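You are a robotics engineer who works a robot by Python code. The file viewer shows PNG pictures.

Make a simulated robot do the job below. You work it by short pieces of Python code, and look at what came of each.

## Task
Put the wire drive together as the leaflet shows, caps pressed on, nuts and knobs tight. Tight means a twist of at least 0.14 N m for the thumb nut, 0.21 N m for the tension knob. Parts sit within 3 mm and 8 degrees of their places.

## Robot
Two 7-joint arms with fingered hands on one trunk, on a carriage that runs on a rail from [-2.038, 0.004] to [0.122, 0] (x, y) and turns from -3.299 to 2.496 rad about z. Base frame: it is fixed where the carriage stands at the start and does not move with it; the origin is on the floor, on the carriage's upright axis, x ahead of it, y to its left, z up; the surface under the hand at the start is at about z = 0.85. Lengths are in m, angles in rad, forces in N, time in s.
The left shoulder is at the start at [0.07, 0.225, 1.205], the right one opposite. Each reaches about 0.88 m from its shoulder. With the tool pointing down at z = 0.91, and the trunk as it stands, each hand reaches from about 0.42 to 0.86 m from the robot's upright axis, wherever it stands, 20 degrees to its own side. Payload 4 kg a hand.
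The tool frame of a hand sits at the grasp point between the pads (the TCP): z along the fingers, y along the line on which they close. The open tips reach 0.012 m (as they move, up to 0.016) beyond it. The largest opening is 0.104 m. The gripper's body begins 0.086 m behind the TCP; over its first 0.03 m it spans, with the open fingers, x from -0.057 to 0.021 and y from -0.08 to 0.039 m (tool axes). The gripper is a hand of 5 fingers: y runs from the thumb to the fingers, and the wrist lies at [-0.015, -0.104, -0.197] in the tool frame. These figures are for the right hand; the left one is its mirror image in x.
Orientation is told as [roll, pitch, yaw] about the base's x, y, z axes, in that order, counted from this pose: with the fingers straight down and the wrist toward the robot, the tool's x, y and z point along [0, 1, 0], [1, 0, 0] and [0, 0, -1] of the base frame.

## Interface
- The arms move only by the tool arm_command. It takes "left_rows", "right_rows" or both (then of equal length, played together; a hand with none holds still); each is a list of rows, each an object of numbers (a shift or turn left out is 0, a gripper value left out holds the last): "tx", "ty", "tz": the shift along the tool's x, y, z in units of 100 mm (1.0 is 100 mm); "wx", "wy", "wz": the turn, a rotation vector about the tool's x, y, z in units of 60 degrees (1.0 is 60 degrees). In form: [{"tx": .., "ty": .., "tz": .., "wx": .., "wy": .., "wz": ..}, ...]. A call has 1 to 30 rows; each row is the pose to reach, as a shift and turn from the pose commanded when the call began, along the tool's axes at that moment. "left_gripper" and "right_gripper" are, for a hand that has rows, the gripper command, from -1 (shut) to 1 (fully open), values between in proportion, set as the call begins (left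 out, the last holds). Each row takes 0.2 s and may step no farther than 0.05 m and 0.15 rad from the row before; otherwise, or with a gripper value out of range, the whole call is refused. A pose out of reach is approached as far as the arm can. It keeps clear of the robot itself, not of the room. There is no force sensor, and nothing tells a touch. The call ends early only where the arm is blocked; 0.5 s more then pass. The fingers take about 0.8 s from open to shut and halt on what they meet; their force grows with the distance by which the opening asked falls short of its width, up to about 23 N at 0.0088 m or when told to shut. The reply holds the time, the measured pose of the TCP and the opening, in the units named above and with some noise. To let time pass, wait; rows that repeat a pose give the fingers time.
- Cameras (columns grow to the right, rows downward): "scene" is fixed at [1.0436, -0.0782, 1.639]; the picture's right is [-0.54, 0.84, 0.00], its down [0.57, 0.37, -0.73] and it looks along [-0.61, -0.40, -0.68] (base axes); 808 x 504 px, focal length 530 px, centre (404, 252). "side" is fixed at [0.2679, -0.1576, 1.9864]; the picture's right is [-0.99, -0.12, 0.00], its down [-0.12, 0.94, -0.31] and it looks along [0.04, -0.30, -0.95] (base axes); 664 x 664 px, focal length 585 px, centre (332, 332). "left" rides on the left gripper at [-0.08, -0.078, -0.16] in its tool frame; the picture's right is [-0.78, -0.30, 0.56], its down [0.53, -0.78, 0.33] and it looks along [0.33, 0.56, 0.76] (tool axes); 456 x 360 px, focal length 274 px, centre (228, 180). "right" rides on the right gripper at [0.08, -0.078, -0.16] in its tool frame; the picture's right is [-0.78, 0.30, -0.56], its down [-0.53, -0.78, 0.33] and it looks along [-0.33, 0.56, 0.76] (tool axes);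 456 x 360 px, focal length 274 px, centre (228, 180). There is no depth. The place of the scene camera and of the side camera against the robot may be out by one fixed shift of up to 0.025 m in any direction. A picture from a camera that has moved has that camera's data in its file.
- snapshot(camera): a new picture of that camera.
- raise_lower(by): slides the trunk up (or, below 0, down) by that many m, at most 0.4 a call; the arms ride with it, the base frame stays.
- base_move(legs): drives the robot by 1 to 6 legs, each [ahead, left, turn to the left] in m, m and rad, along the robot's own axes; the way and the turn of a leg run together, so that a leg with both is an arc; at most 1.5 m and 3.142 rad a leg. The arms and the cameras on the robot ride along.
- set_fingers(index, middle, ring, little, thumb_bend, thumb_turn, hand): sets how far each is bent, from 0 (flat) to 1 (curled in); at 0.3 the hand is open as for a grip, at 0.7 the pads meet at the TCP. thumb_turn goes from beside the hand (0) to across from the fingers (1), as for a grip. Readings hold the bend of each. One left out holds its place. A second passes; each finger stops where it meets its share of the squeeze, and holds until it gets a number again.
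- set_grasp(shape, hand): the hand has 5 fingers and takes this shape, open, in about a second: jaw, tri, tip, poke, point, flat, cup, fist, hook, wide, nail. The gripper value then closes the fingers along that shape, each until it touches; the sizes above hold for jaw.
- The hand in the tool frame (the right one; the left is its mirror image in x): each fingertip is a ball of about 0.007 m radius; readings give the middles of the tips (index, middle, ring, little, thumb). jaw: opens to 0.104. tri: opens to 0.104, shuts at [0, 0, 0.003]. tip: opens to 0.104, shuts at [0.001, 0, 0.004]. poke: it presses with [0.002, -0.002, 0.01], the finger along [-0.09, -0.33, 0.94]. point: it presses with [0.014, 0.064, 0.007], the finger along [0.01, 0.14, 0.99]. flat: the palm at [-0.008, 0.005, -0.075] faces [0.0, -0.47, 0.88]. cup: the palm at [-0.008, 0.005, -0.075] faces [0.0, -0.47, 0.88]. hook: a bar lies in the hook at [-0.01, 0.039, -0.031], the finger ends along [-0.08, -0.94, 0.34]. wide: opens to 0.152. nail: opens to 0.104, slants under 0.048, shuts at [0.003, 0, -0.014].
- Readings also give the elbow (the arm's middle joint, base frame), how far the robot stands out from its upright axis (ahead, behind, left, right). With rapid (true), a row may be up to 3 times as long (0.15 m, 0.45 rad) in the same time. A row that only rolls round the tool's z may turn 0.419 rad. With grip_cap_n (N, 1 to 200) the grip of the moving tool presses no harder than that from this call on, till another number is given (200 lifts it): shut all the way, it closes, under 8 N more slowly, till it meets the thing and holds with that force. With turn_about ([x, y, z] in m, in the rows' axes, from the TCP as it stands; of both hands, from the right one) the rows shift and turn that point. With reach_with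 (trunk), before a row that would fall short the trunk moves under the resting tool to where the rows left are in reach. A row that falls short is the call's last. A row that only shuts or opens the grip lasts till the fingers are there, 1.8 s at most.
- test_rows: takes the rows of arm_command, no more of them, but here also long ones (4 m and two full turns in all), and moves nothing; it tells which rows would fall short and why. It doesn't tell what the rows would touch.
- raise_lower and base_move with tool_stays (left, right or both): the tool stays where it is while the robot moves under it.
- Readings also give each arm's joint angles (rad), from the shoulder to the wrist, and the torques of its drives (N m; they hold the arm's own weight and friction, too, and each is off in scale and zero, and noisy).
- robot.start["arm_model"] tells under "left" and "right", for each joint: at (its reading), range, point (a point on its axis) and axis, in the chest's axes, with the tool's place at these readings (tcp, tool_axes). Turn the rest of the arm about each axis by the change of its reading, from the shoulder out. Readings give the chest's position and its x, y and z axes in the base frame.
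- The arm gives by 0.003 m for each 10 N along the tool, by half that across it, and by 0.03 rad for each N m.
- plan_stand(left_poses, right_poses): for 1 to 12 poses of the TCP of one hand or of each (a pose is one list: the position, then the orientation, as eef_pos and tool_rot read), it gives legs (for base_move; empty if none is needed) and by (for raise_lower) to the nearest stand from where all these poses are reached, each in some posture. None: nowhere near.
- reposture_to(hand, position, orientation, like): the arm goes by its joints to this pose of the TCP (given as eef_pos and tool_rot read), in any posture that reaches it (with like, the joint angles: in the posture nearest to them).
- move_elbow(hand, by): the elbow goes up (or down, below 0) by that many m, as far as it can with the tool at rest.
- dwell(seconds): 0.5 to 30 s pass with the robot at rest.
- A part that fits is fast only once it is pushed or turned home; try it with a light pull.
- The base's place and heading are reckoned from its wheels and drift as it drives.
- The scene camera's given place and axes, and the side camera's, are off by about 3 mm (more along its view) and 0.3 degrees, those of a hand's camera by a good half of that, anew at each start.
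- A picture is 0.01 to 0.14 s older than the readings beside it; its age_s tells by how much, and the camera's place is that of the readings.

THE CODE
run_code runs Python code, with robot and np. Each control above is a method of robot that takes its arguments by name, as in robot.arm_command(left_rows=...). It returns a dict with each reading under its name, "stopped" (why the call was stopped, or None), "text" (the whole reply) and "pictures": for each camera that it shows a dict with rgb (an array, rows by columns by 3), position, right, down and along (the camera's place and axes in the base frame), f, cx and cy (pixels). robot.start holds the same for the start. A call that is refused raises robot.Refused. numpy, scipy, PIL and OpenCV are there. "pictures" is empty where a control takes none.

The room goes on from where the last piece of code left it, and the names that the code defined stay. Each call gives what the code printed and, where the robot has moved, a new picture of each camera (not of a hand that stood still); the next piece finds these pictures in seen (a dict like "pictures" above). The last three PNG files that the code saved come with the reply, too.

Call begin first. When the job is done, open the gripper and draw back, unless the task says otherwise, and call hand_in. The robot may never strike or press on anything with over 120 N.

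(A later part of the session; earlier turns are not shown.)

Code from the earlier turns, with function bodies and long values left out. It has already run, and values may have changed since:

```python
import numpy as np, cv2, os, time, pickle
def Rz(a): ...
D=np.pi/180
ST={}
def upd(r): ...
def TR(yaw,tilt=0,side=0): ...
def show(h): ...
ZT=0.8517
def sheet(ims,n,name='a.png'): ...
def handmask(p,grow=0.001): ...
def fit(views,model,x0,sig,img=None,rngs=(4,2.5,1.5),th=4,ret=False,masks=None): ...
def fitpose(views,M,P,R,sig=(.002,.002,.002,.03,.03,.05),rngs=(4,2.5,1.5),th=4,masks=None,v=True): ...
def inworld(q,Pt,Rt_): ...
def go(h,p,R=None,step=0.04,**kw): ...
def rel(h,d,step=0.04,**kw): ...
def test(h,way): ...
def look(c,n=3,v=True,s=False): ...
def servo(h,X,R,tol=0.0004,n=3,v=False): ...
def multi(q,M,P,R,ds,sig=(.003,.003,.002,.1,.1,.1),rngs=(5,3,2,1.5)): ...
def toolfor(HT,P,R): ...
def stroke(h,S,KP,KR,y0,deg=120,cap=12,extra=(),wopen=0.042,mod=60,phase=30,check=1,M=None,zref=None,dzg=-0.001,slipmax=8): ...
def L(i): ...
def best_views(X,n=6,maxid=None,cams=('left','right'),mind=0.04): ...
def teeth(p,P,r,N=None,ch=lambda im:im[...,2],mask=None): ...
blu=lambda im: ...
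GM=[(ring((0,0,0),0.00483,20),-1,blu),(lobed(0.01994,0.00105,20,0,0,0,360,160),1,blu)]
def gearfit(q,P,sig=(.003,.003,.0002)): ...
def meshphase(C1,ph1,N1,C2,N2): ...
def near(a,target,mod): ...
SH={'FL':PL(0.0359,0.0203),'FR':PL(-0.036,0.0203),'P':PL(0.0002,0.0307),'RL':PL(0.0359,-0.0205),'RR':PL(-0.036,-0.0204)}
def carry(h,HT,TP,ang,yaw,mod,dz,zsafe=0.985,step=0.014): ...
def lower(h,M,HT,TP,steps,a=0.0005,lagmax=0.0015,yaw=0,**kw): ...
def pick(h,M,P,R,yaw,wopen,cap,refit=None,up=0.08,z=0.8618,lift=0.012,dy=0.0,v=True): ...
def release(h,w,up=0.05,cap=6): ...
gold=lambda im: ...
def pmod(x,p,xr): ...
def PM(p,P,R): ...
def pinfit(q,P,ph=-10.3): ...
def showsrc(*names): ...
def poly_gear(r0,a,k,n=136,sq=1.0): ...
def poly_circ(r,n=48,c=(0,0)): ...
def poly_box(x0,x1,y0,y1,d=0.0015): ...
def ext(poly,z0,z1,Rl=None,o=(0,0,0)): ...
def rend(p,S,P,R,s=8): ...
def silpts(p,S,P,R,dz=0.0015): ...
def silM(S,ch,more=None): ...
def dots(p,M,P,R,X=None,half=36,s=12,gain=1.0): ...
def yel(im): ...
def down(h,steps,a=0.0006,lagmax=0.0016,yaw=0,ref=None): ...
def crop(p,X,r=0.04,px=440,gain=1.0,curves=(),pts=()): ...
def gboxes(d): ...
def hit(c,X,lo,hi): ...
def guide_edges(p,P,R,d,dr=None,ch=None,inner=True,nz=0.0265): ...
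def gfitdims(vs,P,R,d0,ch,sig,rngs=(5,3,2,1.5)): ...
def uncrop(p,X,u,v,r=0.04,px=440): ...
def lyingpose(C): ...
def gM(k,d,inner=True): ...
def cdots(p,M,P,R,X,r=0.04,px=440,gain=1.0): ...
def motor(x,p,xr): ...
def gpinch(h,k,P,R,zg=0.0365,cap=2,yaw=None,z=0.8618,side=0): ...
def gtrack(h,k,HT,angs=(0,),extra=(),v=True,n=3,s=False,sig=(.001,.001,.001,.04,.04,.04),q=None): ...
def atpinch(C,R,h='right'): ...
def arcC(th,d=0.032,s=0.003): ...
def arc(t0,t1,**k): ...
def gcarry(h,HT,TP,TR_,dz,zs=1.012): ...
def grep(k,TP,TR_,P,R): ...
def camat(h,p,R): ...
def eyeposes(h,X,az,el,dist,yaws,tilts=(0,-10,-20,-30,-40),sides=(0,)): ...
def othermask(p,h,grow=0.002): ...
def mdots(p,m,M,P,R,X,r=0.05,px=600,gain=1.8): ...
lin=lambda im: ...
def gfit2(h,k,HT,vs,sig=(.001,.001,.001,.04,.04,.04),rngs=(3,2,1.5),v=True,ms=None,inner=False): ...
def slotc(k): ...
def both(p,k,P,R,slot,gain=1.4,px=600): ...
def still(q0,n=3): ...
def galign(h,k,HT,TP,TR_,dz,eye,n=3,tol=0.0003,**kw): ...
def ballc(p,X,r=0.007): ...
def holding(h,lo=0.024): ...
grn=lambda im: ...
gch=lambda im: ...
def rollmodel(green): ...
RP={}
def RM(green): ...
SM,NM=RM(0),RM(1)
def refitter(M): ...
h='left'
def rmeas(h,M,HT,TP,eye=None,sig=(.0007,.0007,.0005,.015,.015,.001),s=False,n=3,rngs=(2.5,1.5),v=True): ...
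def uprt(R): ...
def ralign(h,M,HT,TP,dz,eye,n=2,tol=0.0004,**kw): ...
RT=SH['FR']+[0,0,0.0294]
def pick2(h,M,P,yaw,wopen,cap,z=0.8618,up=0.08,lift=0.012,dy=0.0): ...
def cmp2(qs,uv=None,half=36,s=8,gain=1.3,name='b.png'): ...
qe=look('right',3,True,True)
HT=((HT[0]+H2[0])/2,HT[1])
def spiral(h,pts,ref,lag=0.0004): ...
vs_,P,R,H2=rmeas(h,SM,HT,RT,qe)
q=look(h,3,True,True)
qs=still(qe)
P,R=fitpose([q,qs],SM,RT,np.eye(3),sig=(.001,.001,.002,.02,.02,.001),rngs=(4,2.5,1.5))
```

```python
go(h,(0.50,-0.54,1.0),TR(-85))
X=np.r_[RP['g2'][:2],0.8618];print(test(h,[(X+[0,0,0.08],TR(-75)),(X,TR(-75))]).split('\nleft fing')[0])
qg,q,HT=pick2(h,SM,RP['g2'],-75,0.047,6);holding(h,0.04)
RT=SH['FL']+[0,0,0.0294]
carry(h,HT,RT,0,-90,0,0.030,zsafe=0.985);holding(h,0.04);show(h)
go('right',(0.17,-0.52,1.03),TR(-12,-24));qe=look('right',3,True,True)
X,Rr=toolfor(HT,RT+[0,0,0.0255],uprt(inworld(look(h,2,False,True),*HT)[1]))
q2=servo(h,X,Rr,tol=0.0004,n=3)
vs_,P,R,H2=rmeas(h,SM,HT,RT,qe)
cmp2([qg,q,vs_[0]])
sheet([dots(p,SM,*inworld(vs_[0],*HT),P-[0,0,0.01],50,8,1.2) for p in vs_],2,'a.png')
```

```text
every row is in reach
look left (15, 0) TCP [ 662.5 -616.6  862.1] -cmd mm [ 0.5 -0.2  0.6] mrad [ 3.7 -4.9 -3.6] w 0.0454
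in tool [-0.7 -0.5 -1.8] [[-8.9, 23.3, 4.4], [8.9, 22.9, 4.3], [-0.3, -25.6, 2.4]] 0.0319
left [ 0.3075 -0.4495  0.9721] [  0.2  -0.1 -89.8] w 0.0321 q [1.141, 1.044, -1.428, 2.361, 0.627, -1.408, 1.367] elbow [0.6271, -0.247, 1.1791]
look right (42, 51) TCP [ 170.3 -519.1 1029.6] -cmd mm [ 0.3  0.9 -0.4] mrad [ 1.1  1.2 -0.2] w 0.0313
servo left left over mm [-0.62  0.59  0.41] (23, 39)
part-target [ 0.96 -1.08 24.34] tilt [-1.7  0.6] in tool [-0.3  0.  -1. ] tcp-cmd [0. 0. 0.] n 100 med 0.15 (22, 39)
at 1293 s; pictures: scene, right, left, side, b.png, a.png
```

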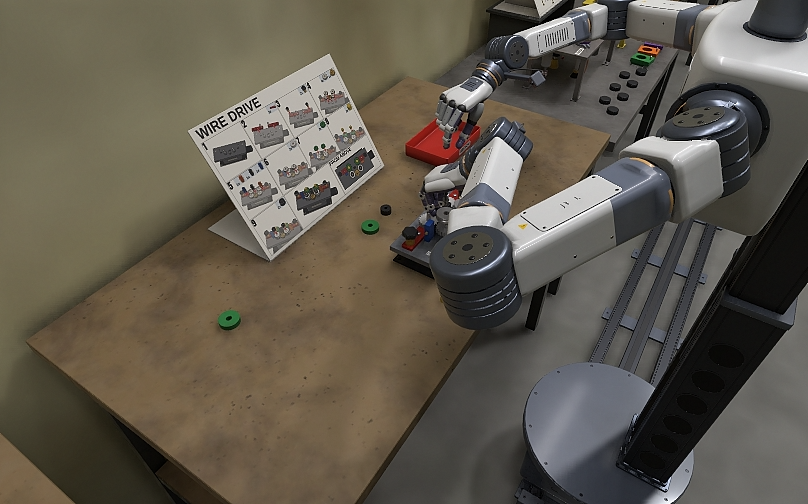

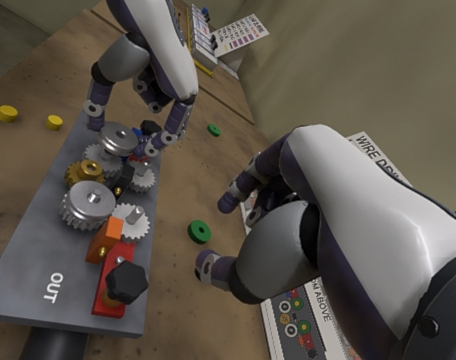

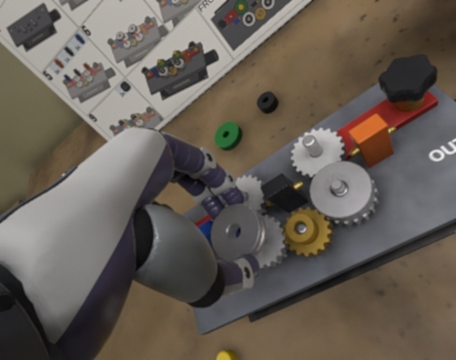

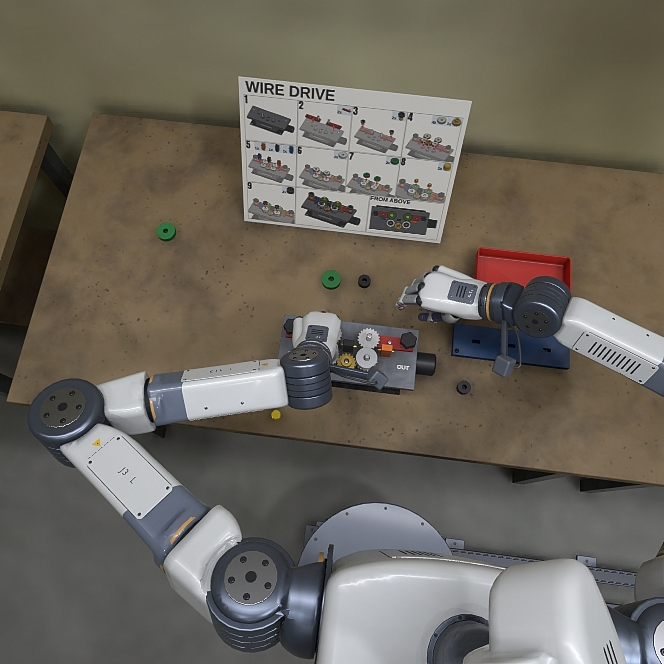

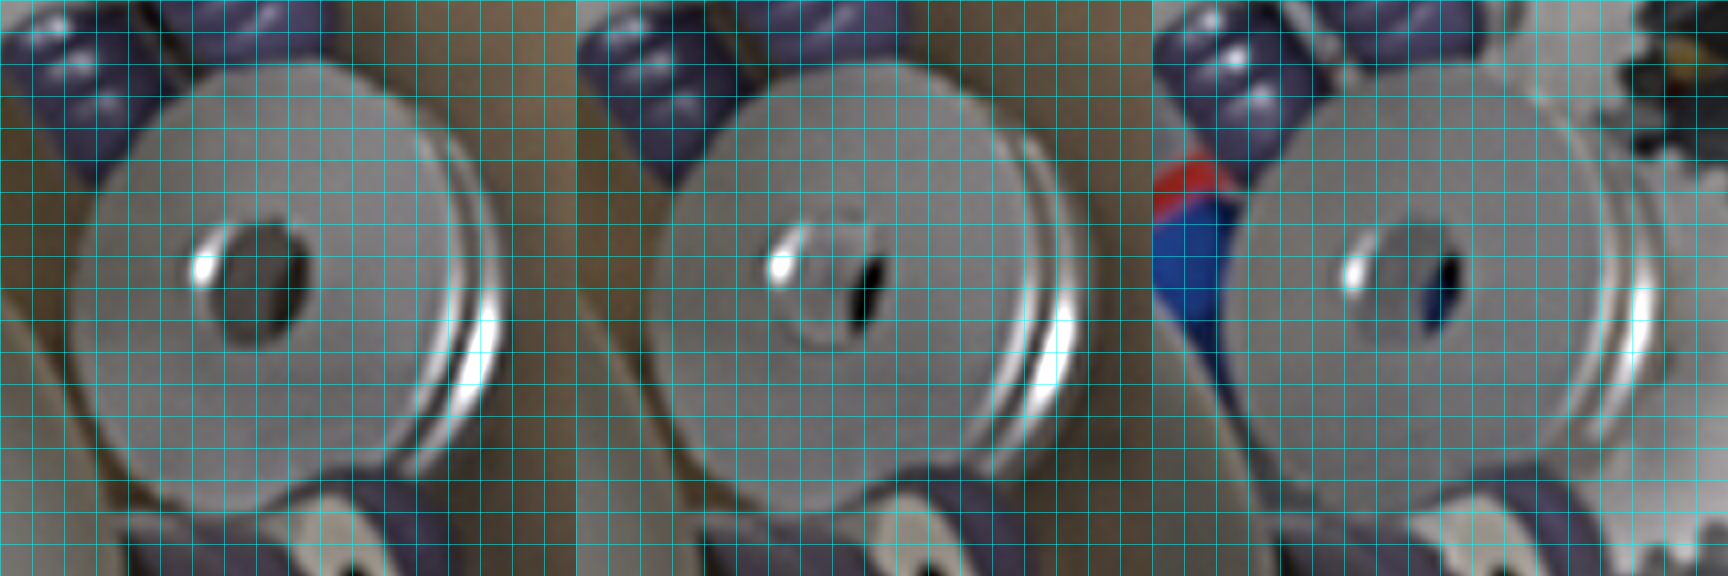

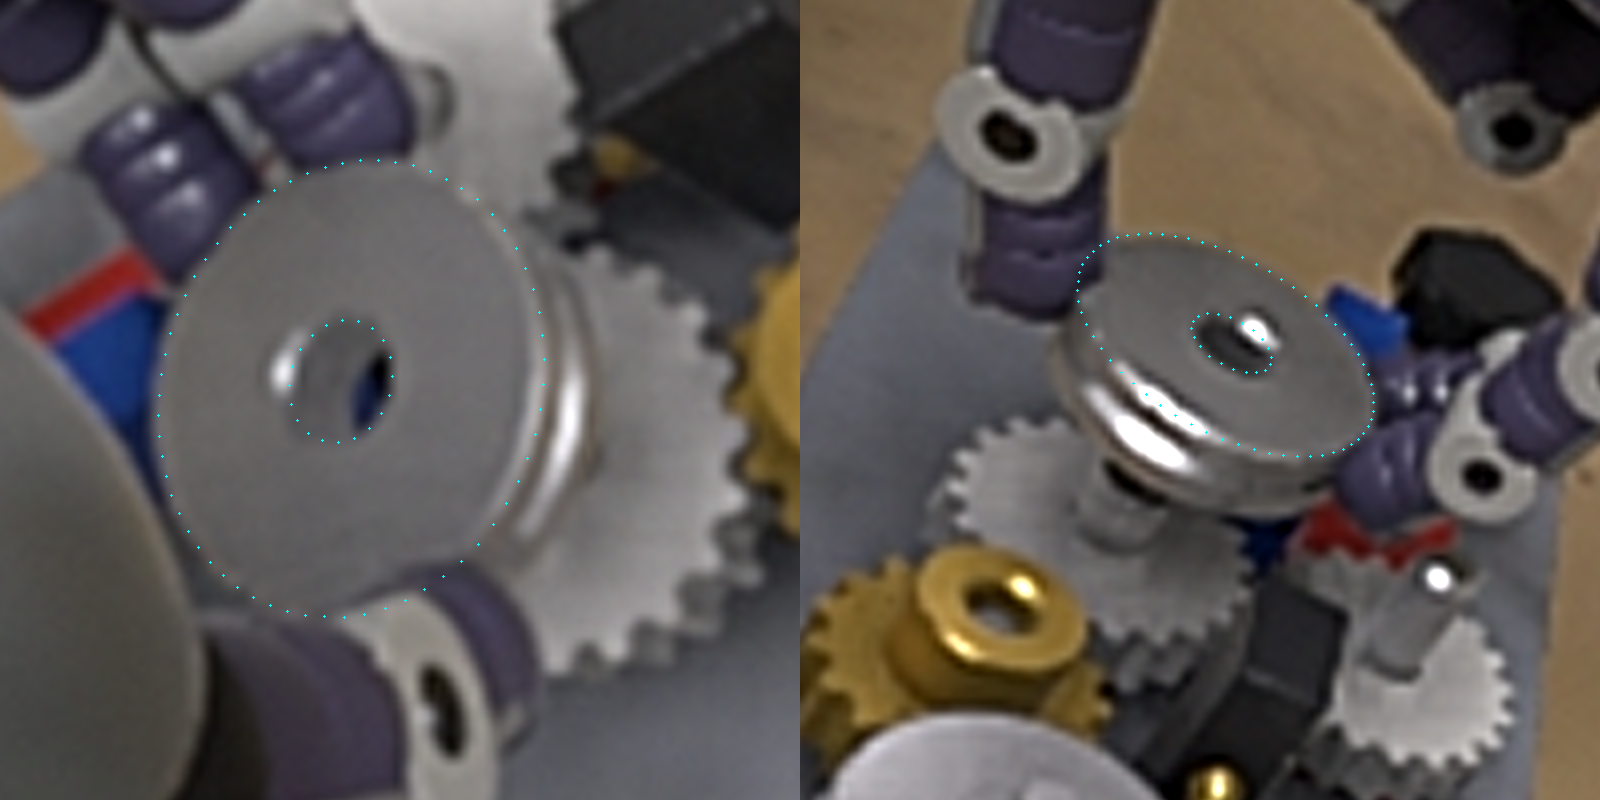

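```python
h='left';upd(robot.dwell(seconds=0.5));holding(h,0.04);show(h)
vs_,P,R,H2=rmeas(h,SM,HT,RT,qe,s=True)
HT=((HT[0]+H2[0])/2,HT[1])
e=inworld(vs_[0],*HT)[0]-RT;print(np.round(e*1e3,2))
if e[2]>0.022:
    rel(h,[-e[0]*0.85,-e[1]*0.85,0])
    ql=down(h,[-0.0015,0.003,0.004,0.003,0.002,0.0015],a=0.0005,lagmax=0.0022,ref=(HT,RT))
vs_,P,R,H2=rmeas(h,SM,HT,RT,qe)
sheet([dots(p,SM,P,R,P-[0,0,0.005],50,8,1.2) for p in vs_],2,'a.png')
```

```text
left [ 0.309  -0.4531  0.9667] [  0.1   0.2 -89.9] w 0.0321 q [1.129, 1.045, -1.431, 2.353, 0.614, -1.396, 1.367] elbow [0.6244, -0.2434, 1.1769]
part-target [ 0.78 -1.11 25.01] tilt [-1.8  0.7] in tool [-0.4 -0.  -1.1] tcp-cmd [0. 0. 0.] n 99 med 0.11 (23, 39)
[ 0.63 -0.88 25.33]
tcp-cmd [-0.3 -1.1 -0.3] part-target [-0.2 -1.3 23.5] (23, 39) 0.0321
tcp-cmd [-0.1 -0.2 -0.2] part-target [ 0.  -0.3 20.7] (21, 39) 0.0321
tcp-cmd [-0.2 -0.5  0.6] part-target [-0.1 -0.6 17.4] (21, 40) 0.0321
tcp-cmd [-0.4 -0.5 -0.5] part-target [-0.3 -0.6 13.3] (19, 40) 0.0321
tcp-cmd [-0.1 -0.6  0.4] part-target [-0.  -0.8 12.2] (21, 40) 0.0323
tcp-cmd [-0.2 -0.5  0.1] part-target [-0.1 -0.6 10.4] (21, 40) 0.0318
part-target [ 0.17 -0.94  9.91] tilt [-0.4  0.3] in tool [-0.2  0.1 -1. ] tcp-cmd [-0.2 -0.4  0.1] n 93 med 0.15 (22, 40)
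at 1301 s; pictures: scene, left, side, a.png
```

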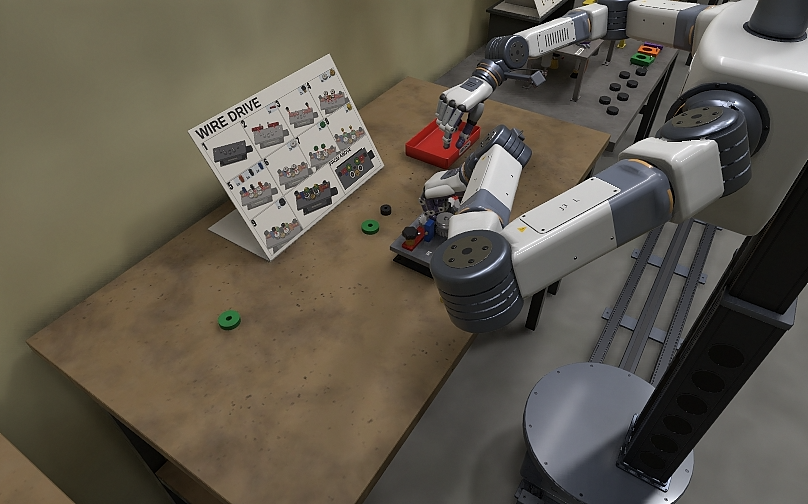

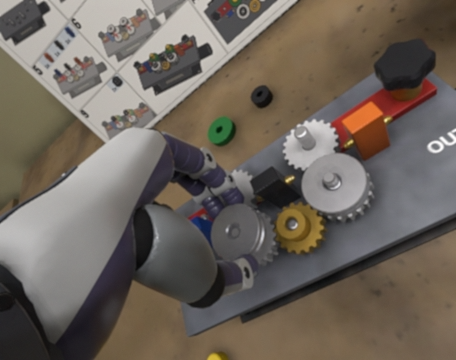

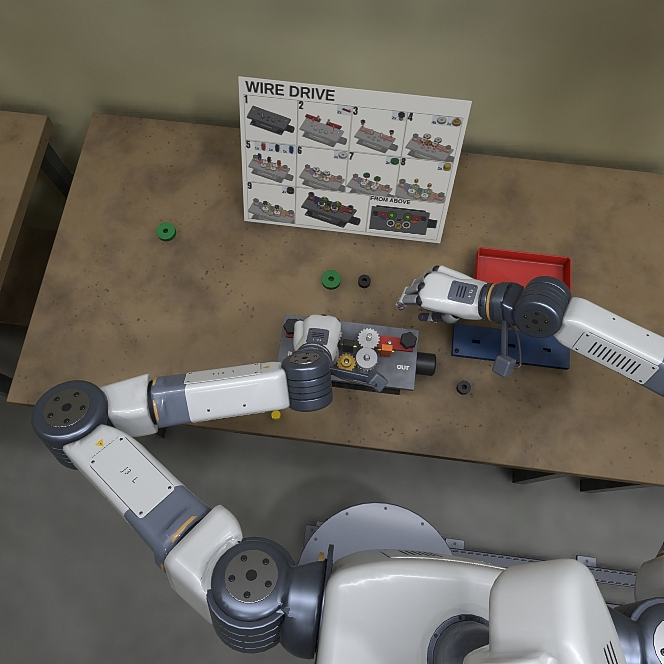

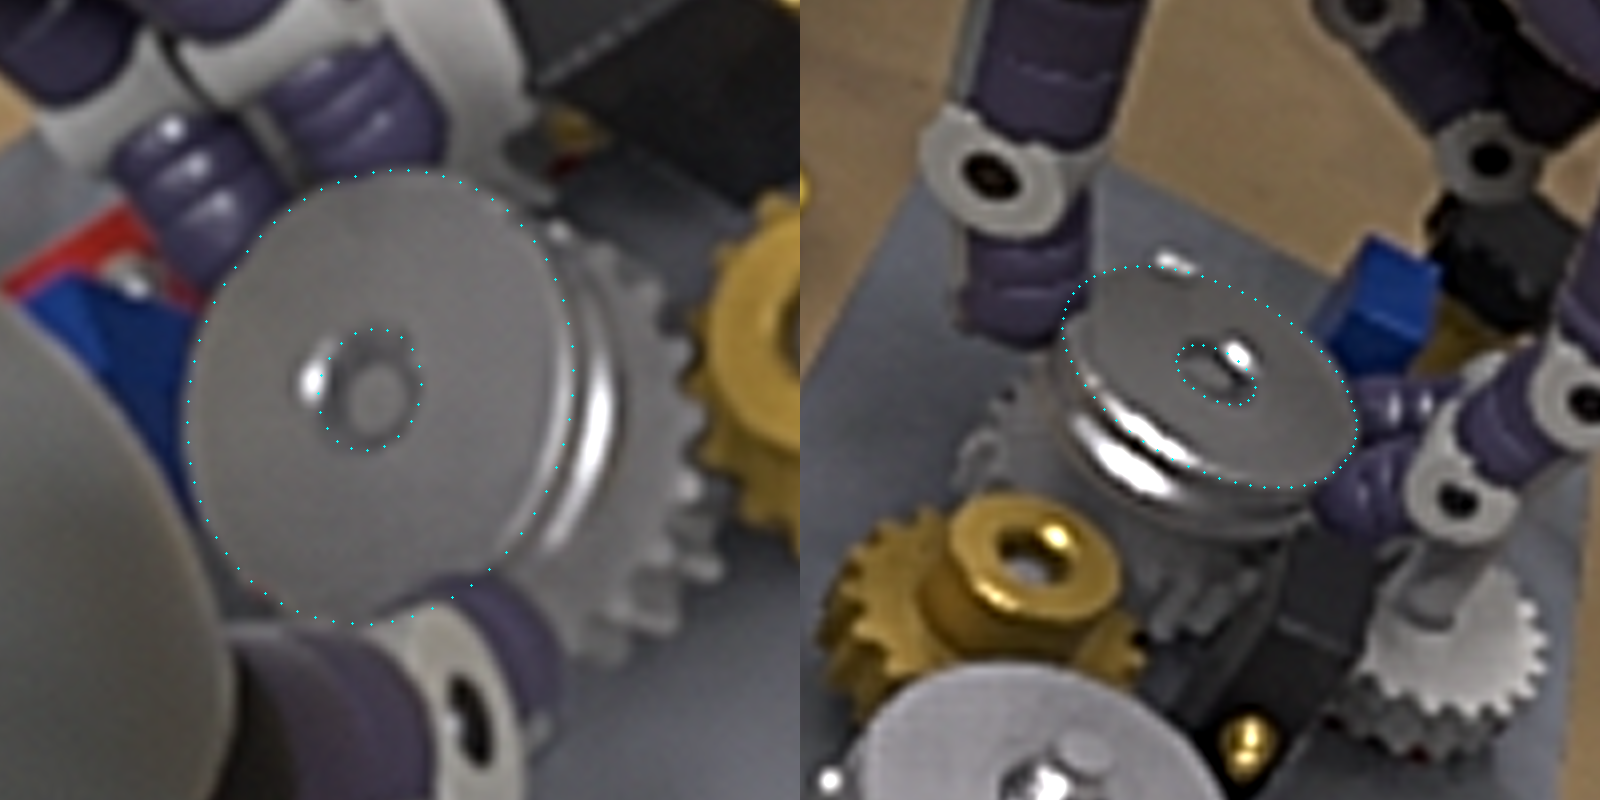

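```python
rel(h,[0,0.0005,0]);release(h,0.043,0.055)
q=look(h,3,True,True);qs=still(qe)
P,R=fitpose([q,qs],SM,RT,np.eye(3),sig=(.001,.001,.002,.02,.02,.001),rngs=(4,2.5,1.5));print('steel FL',np.round((P-SH['FL'])*1e3,2),np.round(R[:2,2]/D,1))
ims=[dots(p,SM,P,R,P,50,8,1.2) for p in(q,qs)];sheet(ims,2,'a.png')
PIN={}
for k in('RL','RR'):
    GT=SH[k]+[0,0,0.0176];ph=teeth(q,GT,0.0203,20,mask=handmask(q,0.002))[1]
    Pg,Rg_=fitpose([q,qs],GM,GT,Rz(ph*D),sig=(.001,.001,.0005,.005,.005,.05),rngs=(2,1.3),v=False);print(k,np.round((Pg-SH[k])*1e3,2),fit.info['n'])
if abs((P-SH['FL'])[2]-0.0295)<0.0012:
    go('right',(0.11,-0.52,1.03),TR(-12,-24))
    X=np.r_[RP['n1'][:2],0.8618];print(test(h,[(X+[0,0,0.13],TR(-100)),(X,TR(-100))]))
```

```text
look left (26, 42) TCP [ 307.2 -450.  1007. ] -cmd mm [-1.1  0.6 -0.1] mrad [-0.7  0.1 -0.2] w 0.0421
 fit n 131 med px 0.15 d mm [ 0.49 -0.2   0.15] deg [-0.5 -1.2 -0. ] sd [0.08 0.05 0.1 ] [0.3 0.2 0.1]
steel FL [ 0.49 -0.2  29.55] [-1.2  0.5]
RL [-0.54 -0.46 18.32] 286
RR [ 0.1   0.13 18.57] 289
every row is in reach
left fingertips at the last pose, as now bent (base frame): [[0.31, -0.66, 0.857], [0.328, -0.663, 0.857], [0.35, -0.63, 0.917], [0.361, -0.631, 0.922], [0.33, -0.603, 0.858]]
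at 1306 s; pictures: scene, right, left, side, a.png
```

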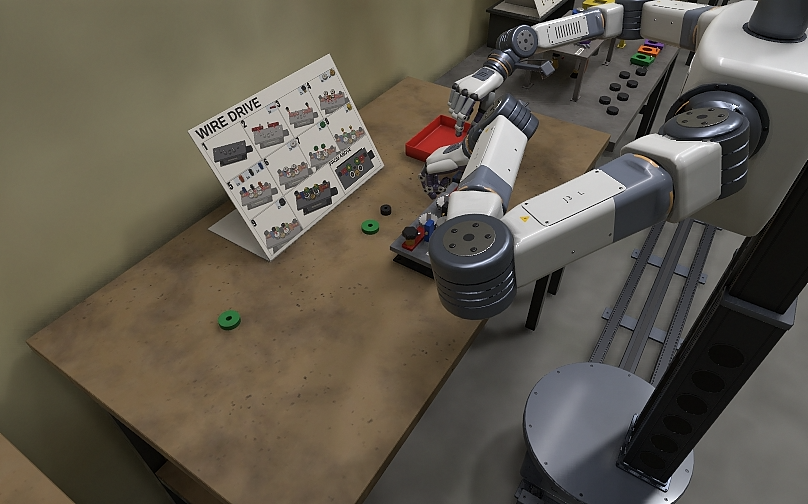

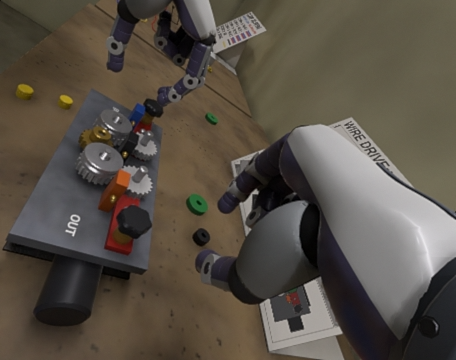

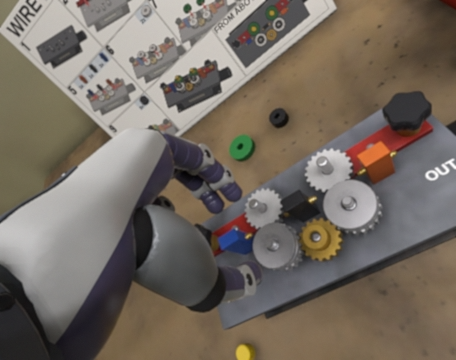

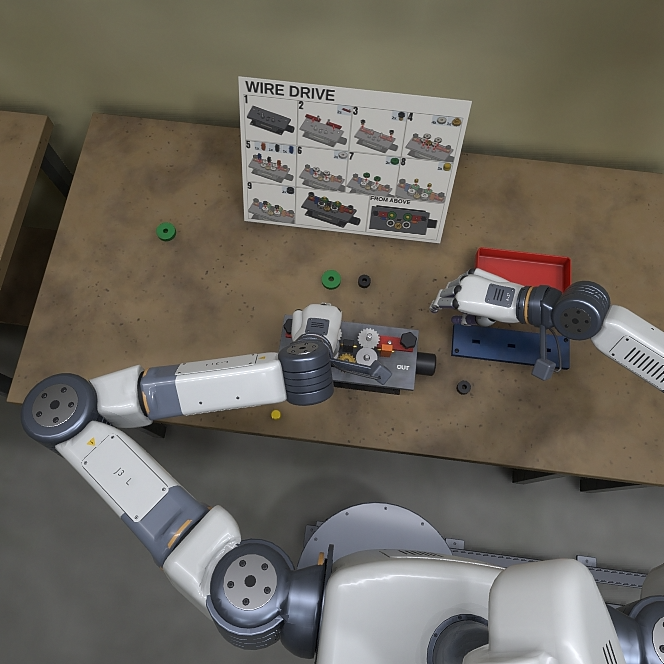

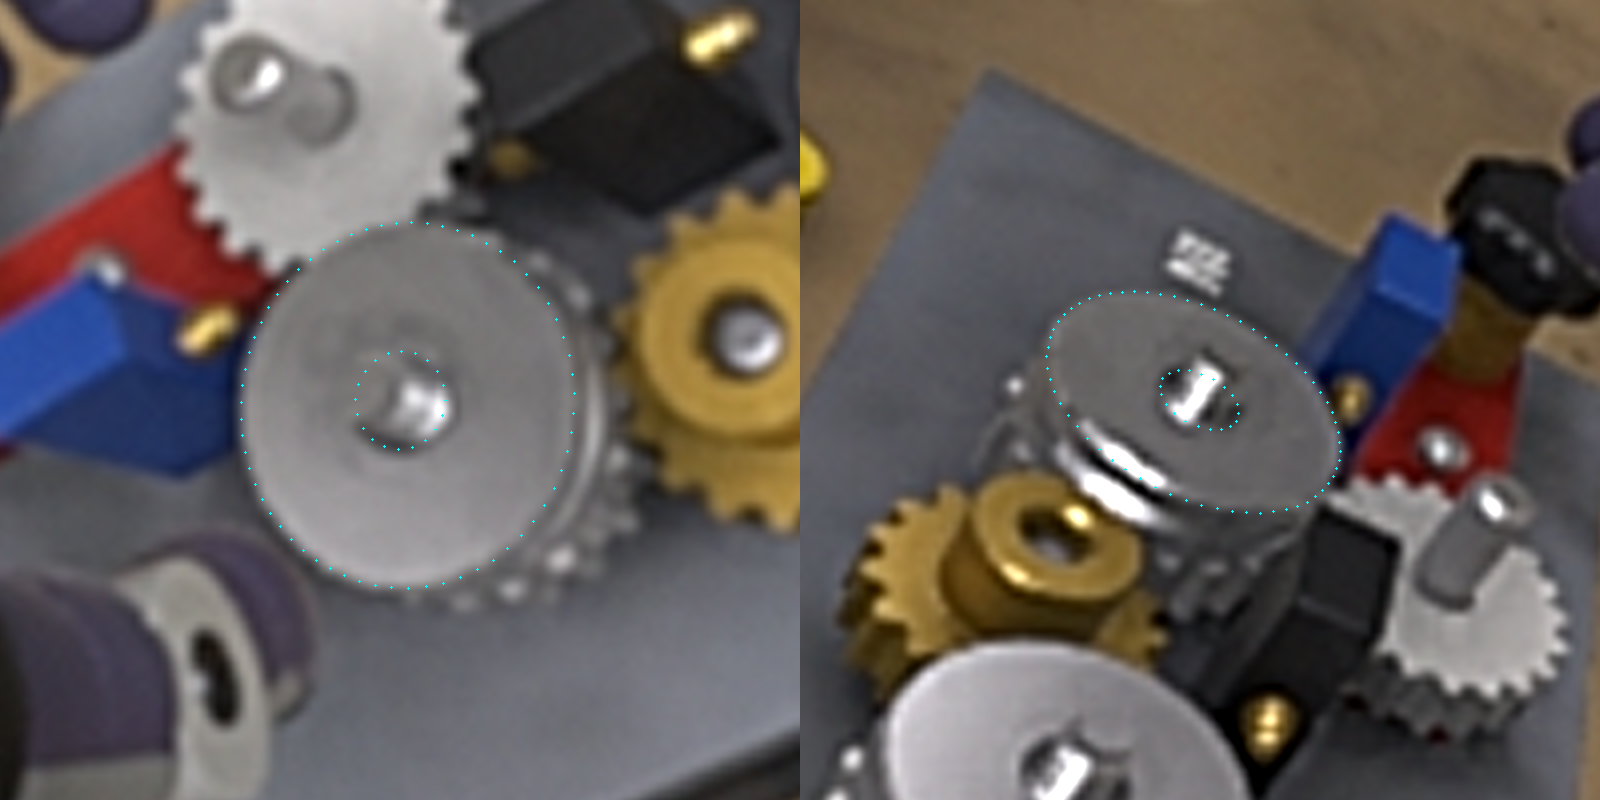

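```python
go(h,(X[0],X[1],1.0),TR(-100))
qg,q,HT=pick2(h,NM,np.r_[RP['n1'][:2],ZT+0.0115],-100,0.047,6);holding(h,0.04);show(h)
RT=SH['RR']+[0,-0.0002,0.0296]
carry(h,HT,RT,0,-110,0,0.030,zsafe=0.985);holding(h,0.04);show(h)
qe=look('right',3,True,True)
X,Rr=toolfor(HT,RT+[0,0,0.0235],uprt(inworld(look(h,2,False,True),*HT)[1]))
q2=servo(h,X,Rr,tol=0.0004,n=3)
vs_,P,R,H2=rmeas(h,NM,HT,RT,qe)
cmp2([qg,q,vs_[0]])
sheet([dots(p,NM,*inworld(vs_[0],*HT),P-[0,0,0.01],50,8,1.2) for p in vs_],2,'a.png')
```

```text
look left (12, 0) TCP [ 323.5 -632.1  861.9] -cmd mm [-0.3 -0.3  0.4] mrad [-5.4 -1.4  1. ] w 0.0458
in tool [ 1.1 -0.8 -1.1] [[-8.7, 21.6, 3.7], [9.2, 22.8, 3.5], [-0.5, -25.2, 3.5]] 0.0324
left [ 0.3234 -0.6311  0.8732] [  0.1  -0.1 -99.9] w 0.0324 q [1.082, 0.778, -1.424, 1.567, 0.745, -0.883, 0.845] elbow [0.5669, -0.2998, 1.139]
left [ 0.2339 -0.4945  0.9724] [  -0.3    0.5 -109.8] w 0.0324 q [1.173, 0.853, -1.403, 2.157, 0.75, -1.232, 1.025] elbow [0.5845, -0.2937, 1.1653]
look right (39, 55) TCP [ 112.1 -521.4 1028.7] -cmd mm [ 2.1 -1.4 -1.3] mrad [ 1.   0.6 -1.2] w 0.0313
servo left left over mm [-0.27  0.06  0.03] (14, 41)
part-target [ 0.35 -0.05 23.36] tilt [0.1 0.9] in tool [ 1.2 -0.7 -0.8] tcp-cmd [0.  0.1 0.2] n 143 med 0.26 (14, 40)
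at 1323 s; pictures: scene, left, side, b.png, a.png
```

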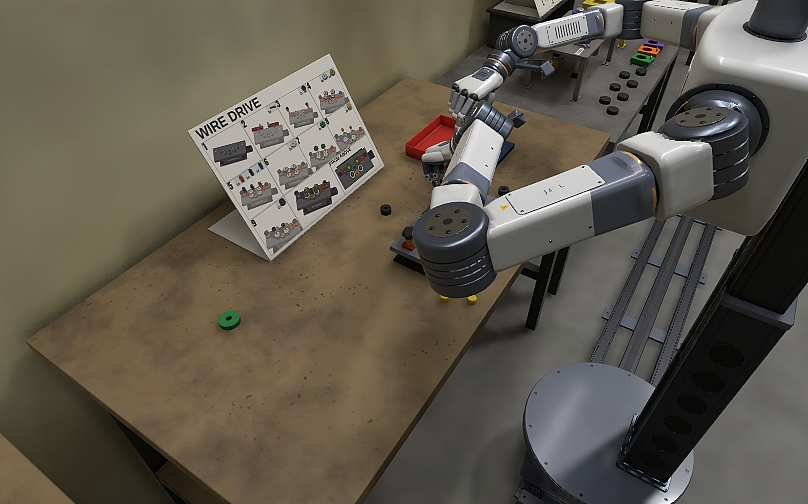

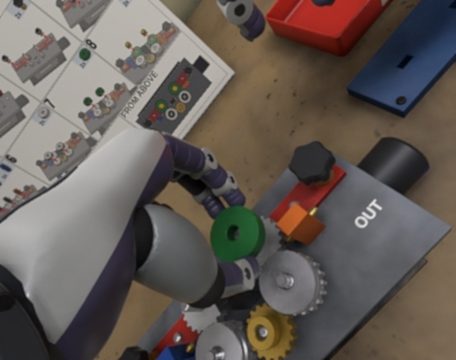

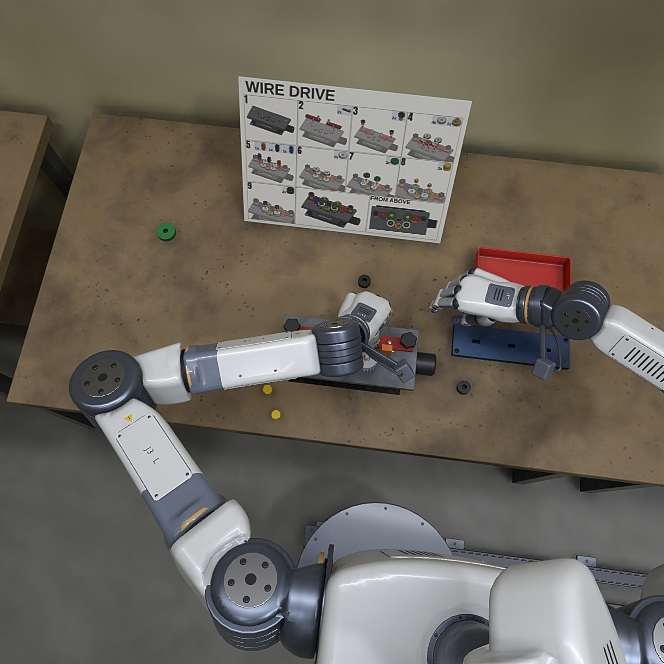

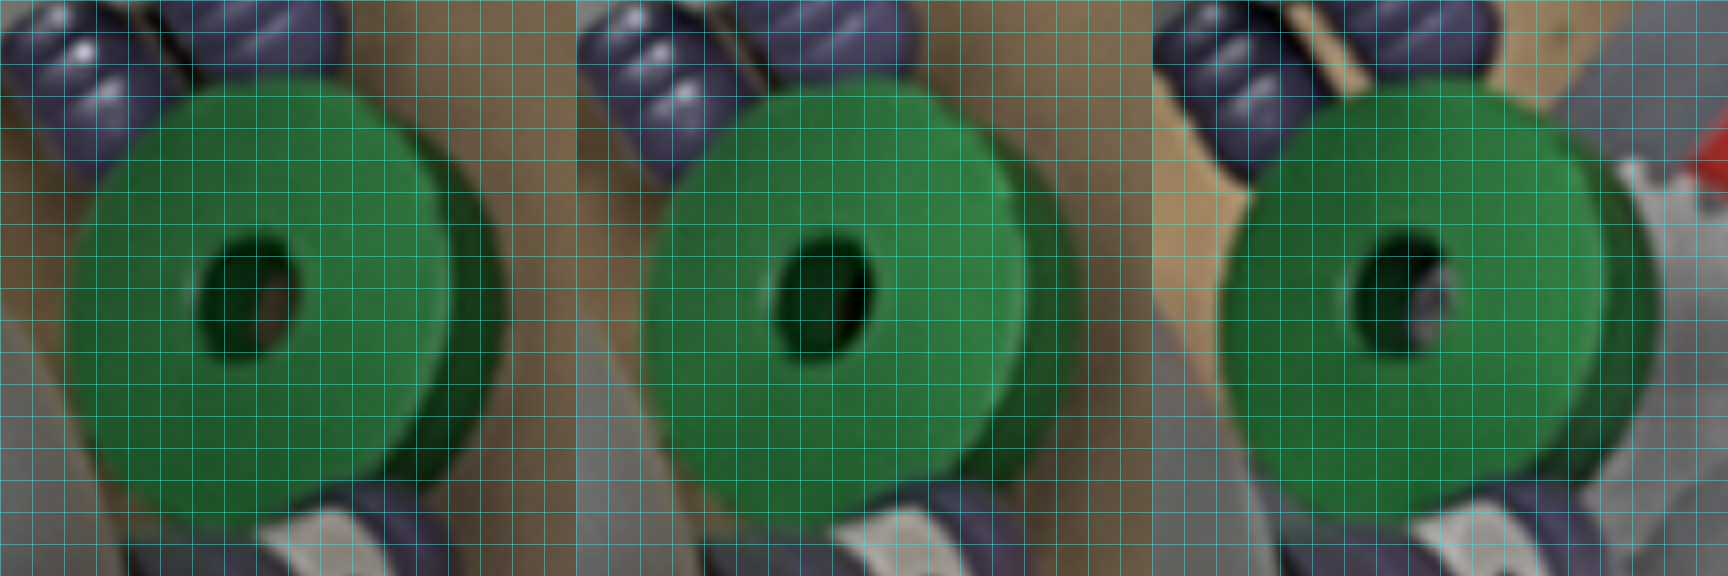

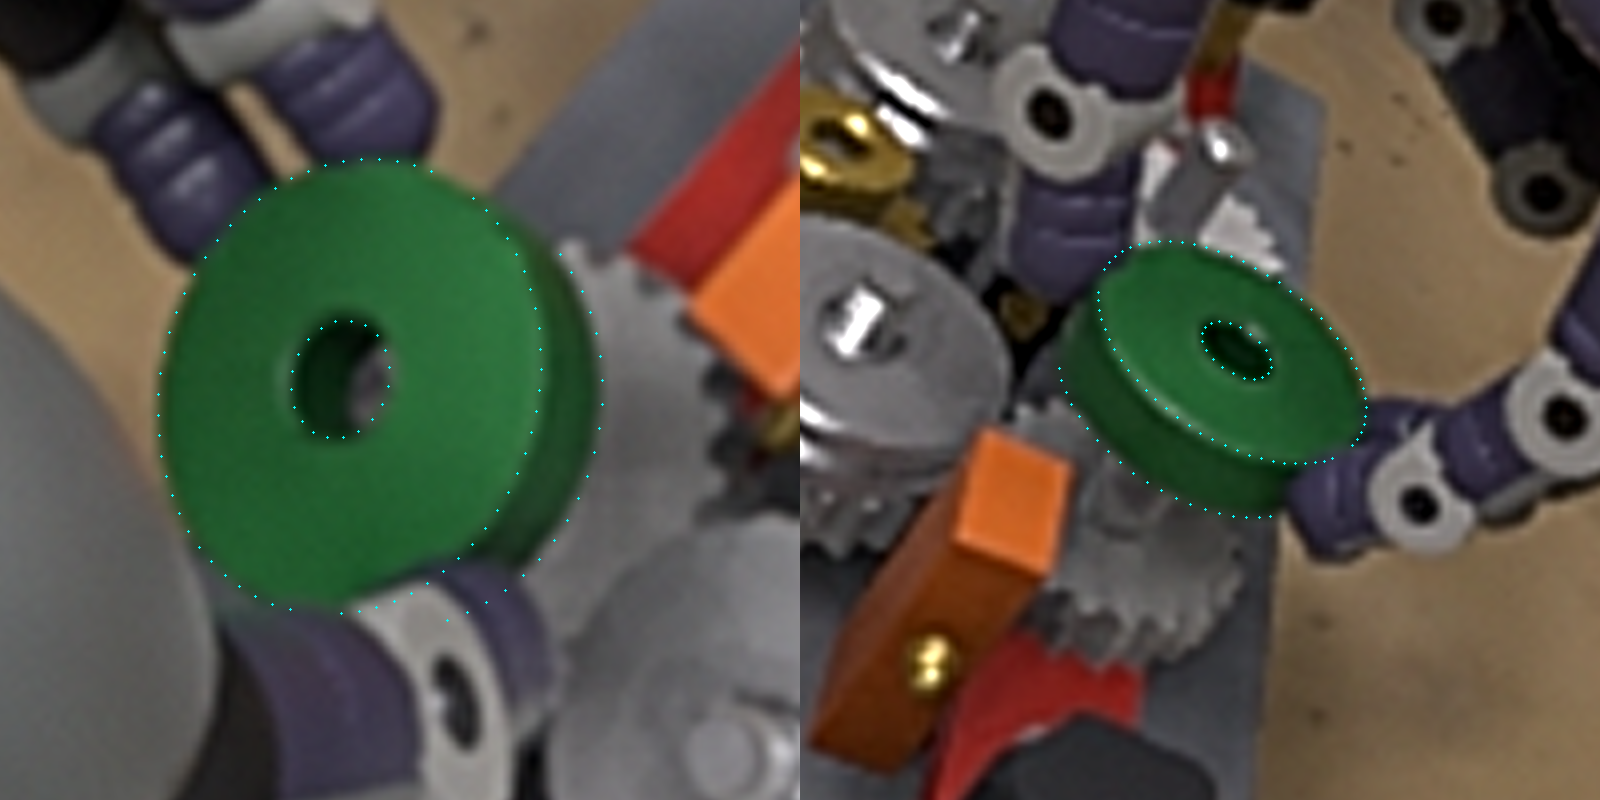

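```python
rel(h,[-0.0002,0,0])
ql=down(h,[-0.0035,0.003,0.0025,0.002],a=0.0005,lagmax=0.0018,ref=(HT,RT))
vs_,P,R,H2=rmeas(h,NM,HT,RT,qe)
sheet([dots(p,NM,P,R,P-[0,0,0.005],50,8,1.2) for p in vs_],2,'a.png')
```

```text
tcp-cmd [ 0.5 -0.2 -0.1] part-target [ 0.5 -0.2 19.9] (14, 40) 0.0316
tcp-cmd [ 0.2 -0.6 -0.4] part-target [ 0.3 -0.6 16.6] (15, 40) 0.0319
tcp-cmd [-0.1 -0.7  0.4] part-target [-0.  -0.7 14.8] (15, 39) 0.0319
tcp-cmd [-0.3 -0.2  0.9] part-target [-0.2 -0.2 13.3] (15, 39) 0.0311
part-target [ 0.17 -0.76 12.9 ] tilt [ 3.6 -1.4] in tool [ 1.6 -0.4 -0.7] tcp-cmd [-0.3 -0.1  0.8] n 147 med 0.22 (13, 39)
at 1328 s; pictures: scene, left, side, a.png
```

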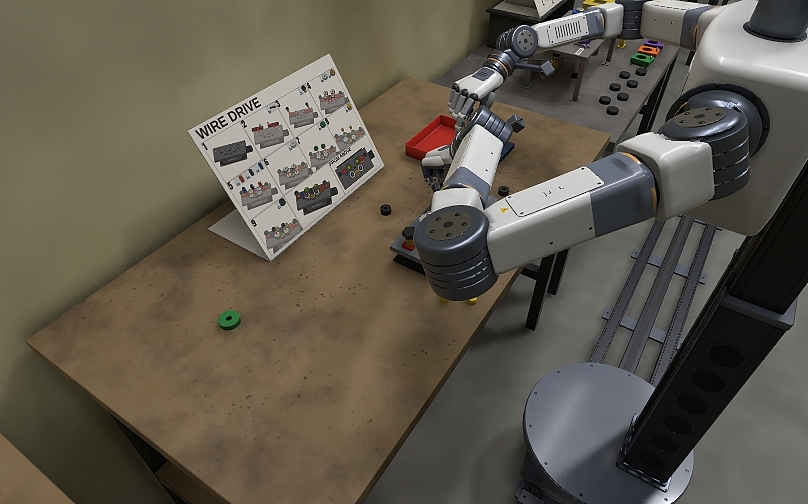

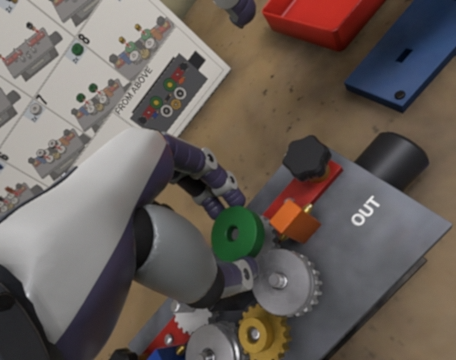

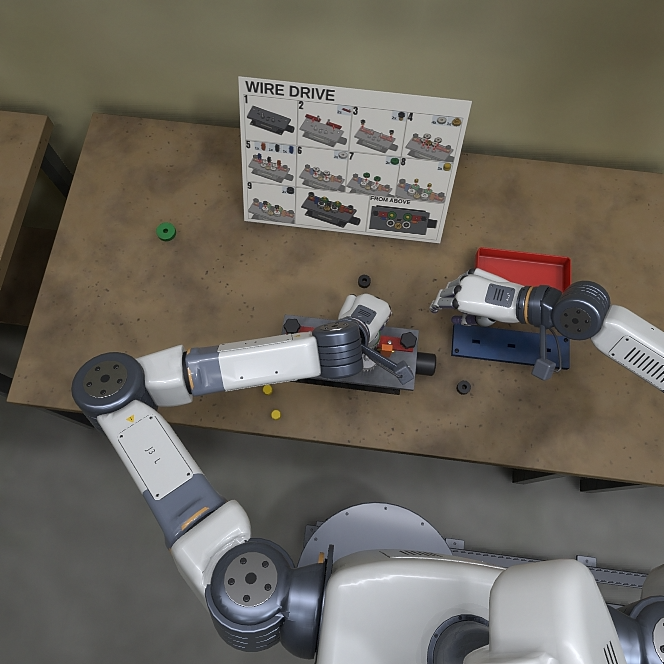

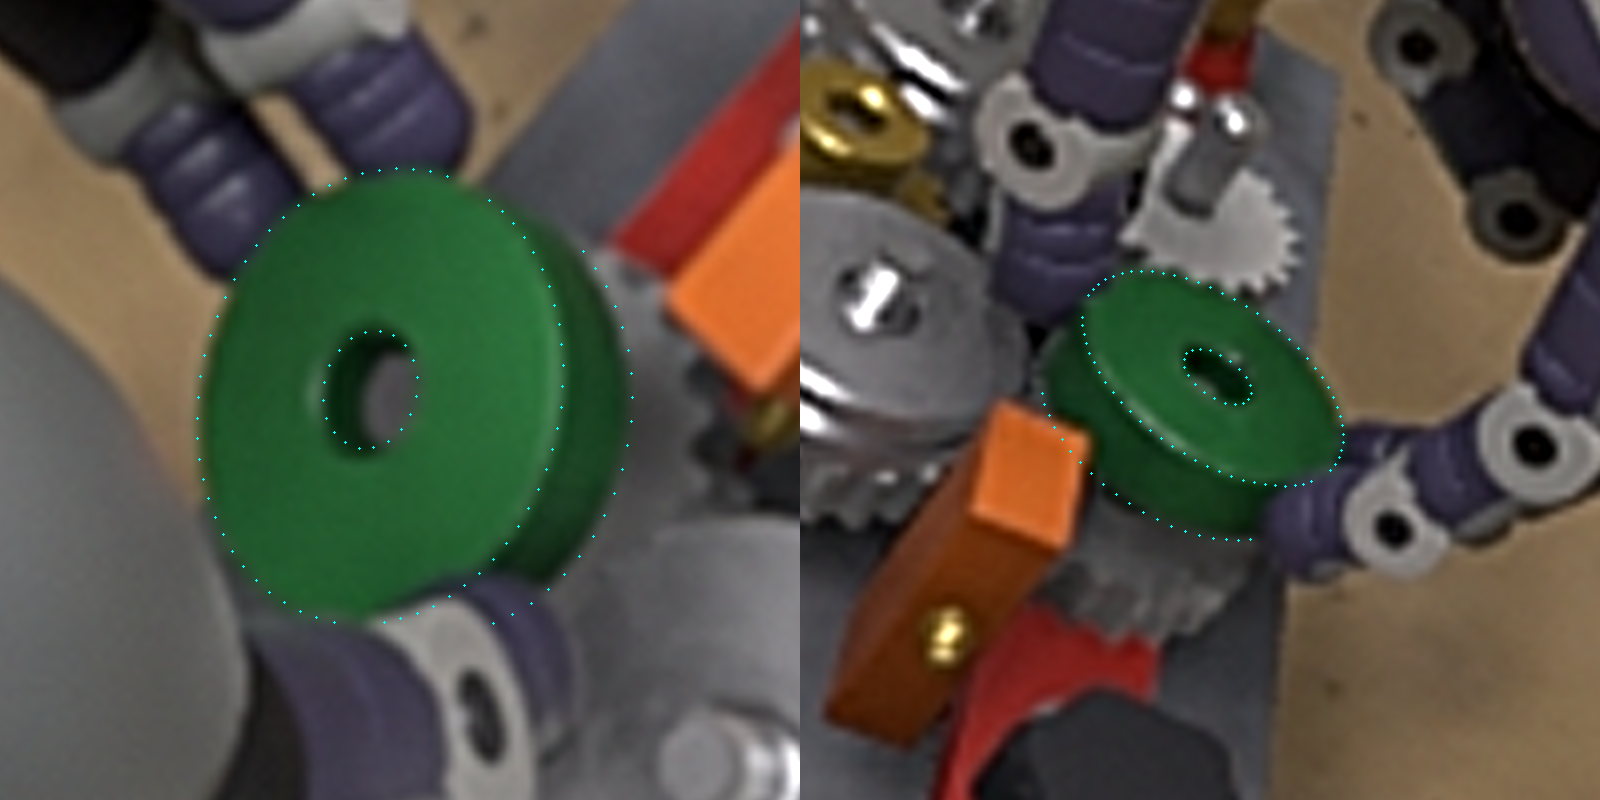

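```python
rel(h,[-0.0006,0,-0.0008]);vs_,P,R,H2=rmeas(h,NM,H2,RT,qe)
release(h,0.043,0.055)
q=look(h,3,True,True);qs=still(qe)
P,R=multi([q,qs],NM,RT,np.eye(3),[(0,0,z,0,0,0) for z in(0,0.004,0.008,0.012)],sig=(.001,.001,.002,.03,.03,.001),rngs=(4,2.5,1.5));print('green RR',np.round((P-SH['RR'])*1e3,2),np.round(R[:2,2]/D,1))
sheet([dots(p,NM,P,R,P,50,8,1.2) for p in(q,qs)],2,'a.png')
```

```text
part-target [ 0.   -0.43 11.72] tilt [ 3.1 -1.9] in tool [ 1.6 -0.5 -0.8] tcp-cmd [0.1 0.1 0.4] n 132 med 0.20 (13, 40)
look left (19, 48) TCP [ 233.2 -491.8 1008.9] -cmd mm [-0.7  0.1 -0. ] mrad [-1.1  1.   0.1] w 0.0425
multi n 154 med 0.17 [ 0.2356 -0.491   0.9436] [ 0.5 -1.3 -0. ]
green RR [-0.17  0.32 29.81] [-1.3 -0.5]
at 1332 s; pictures: scene, left, side, a.png
```

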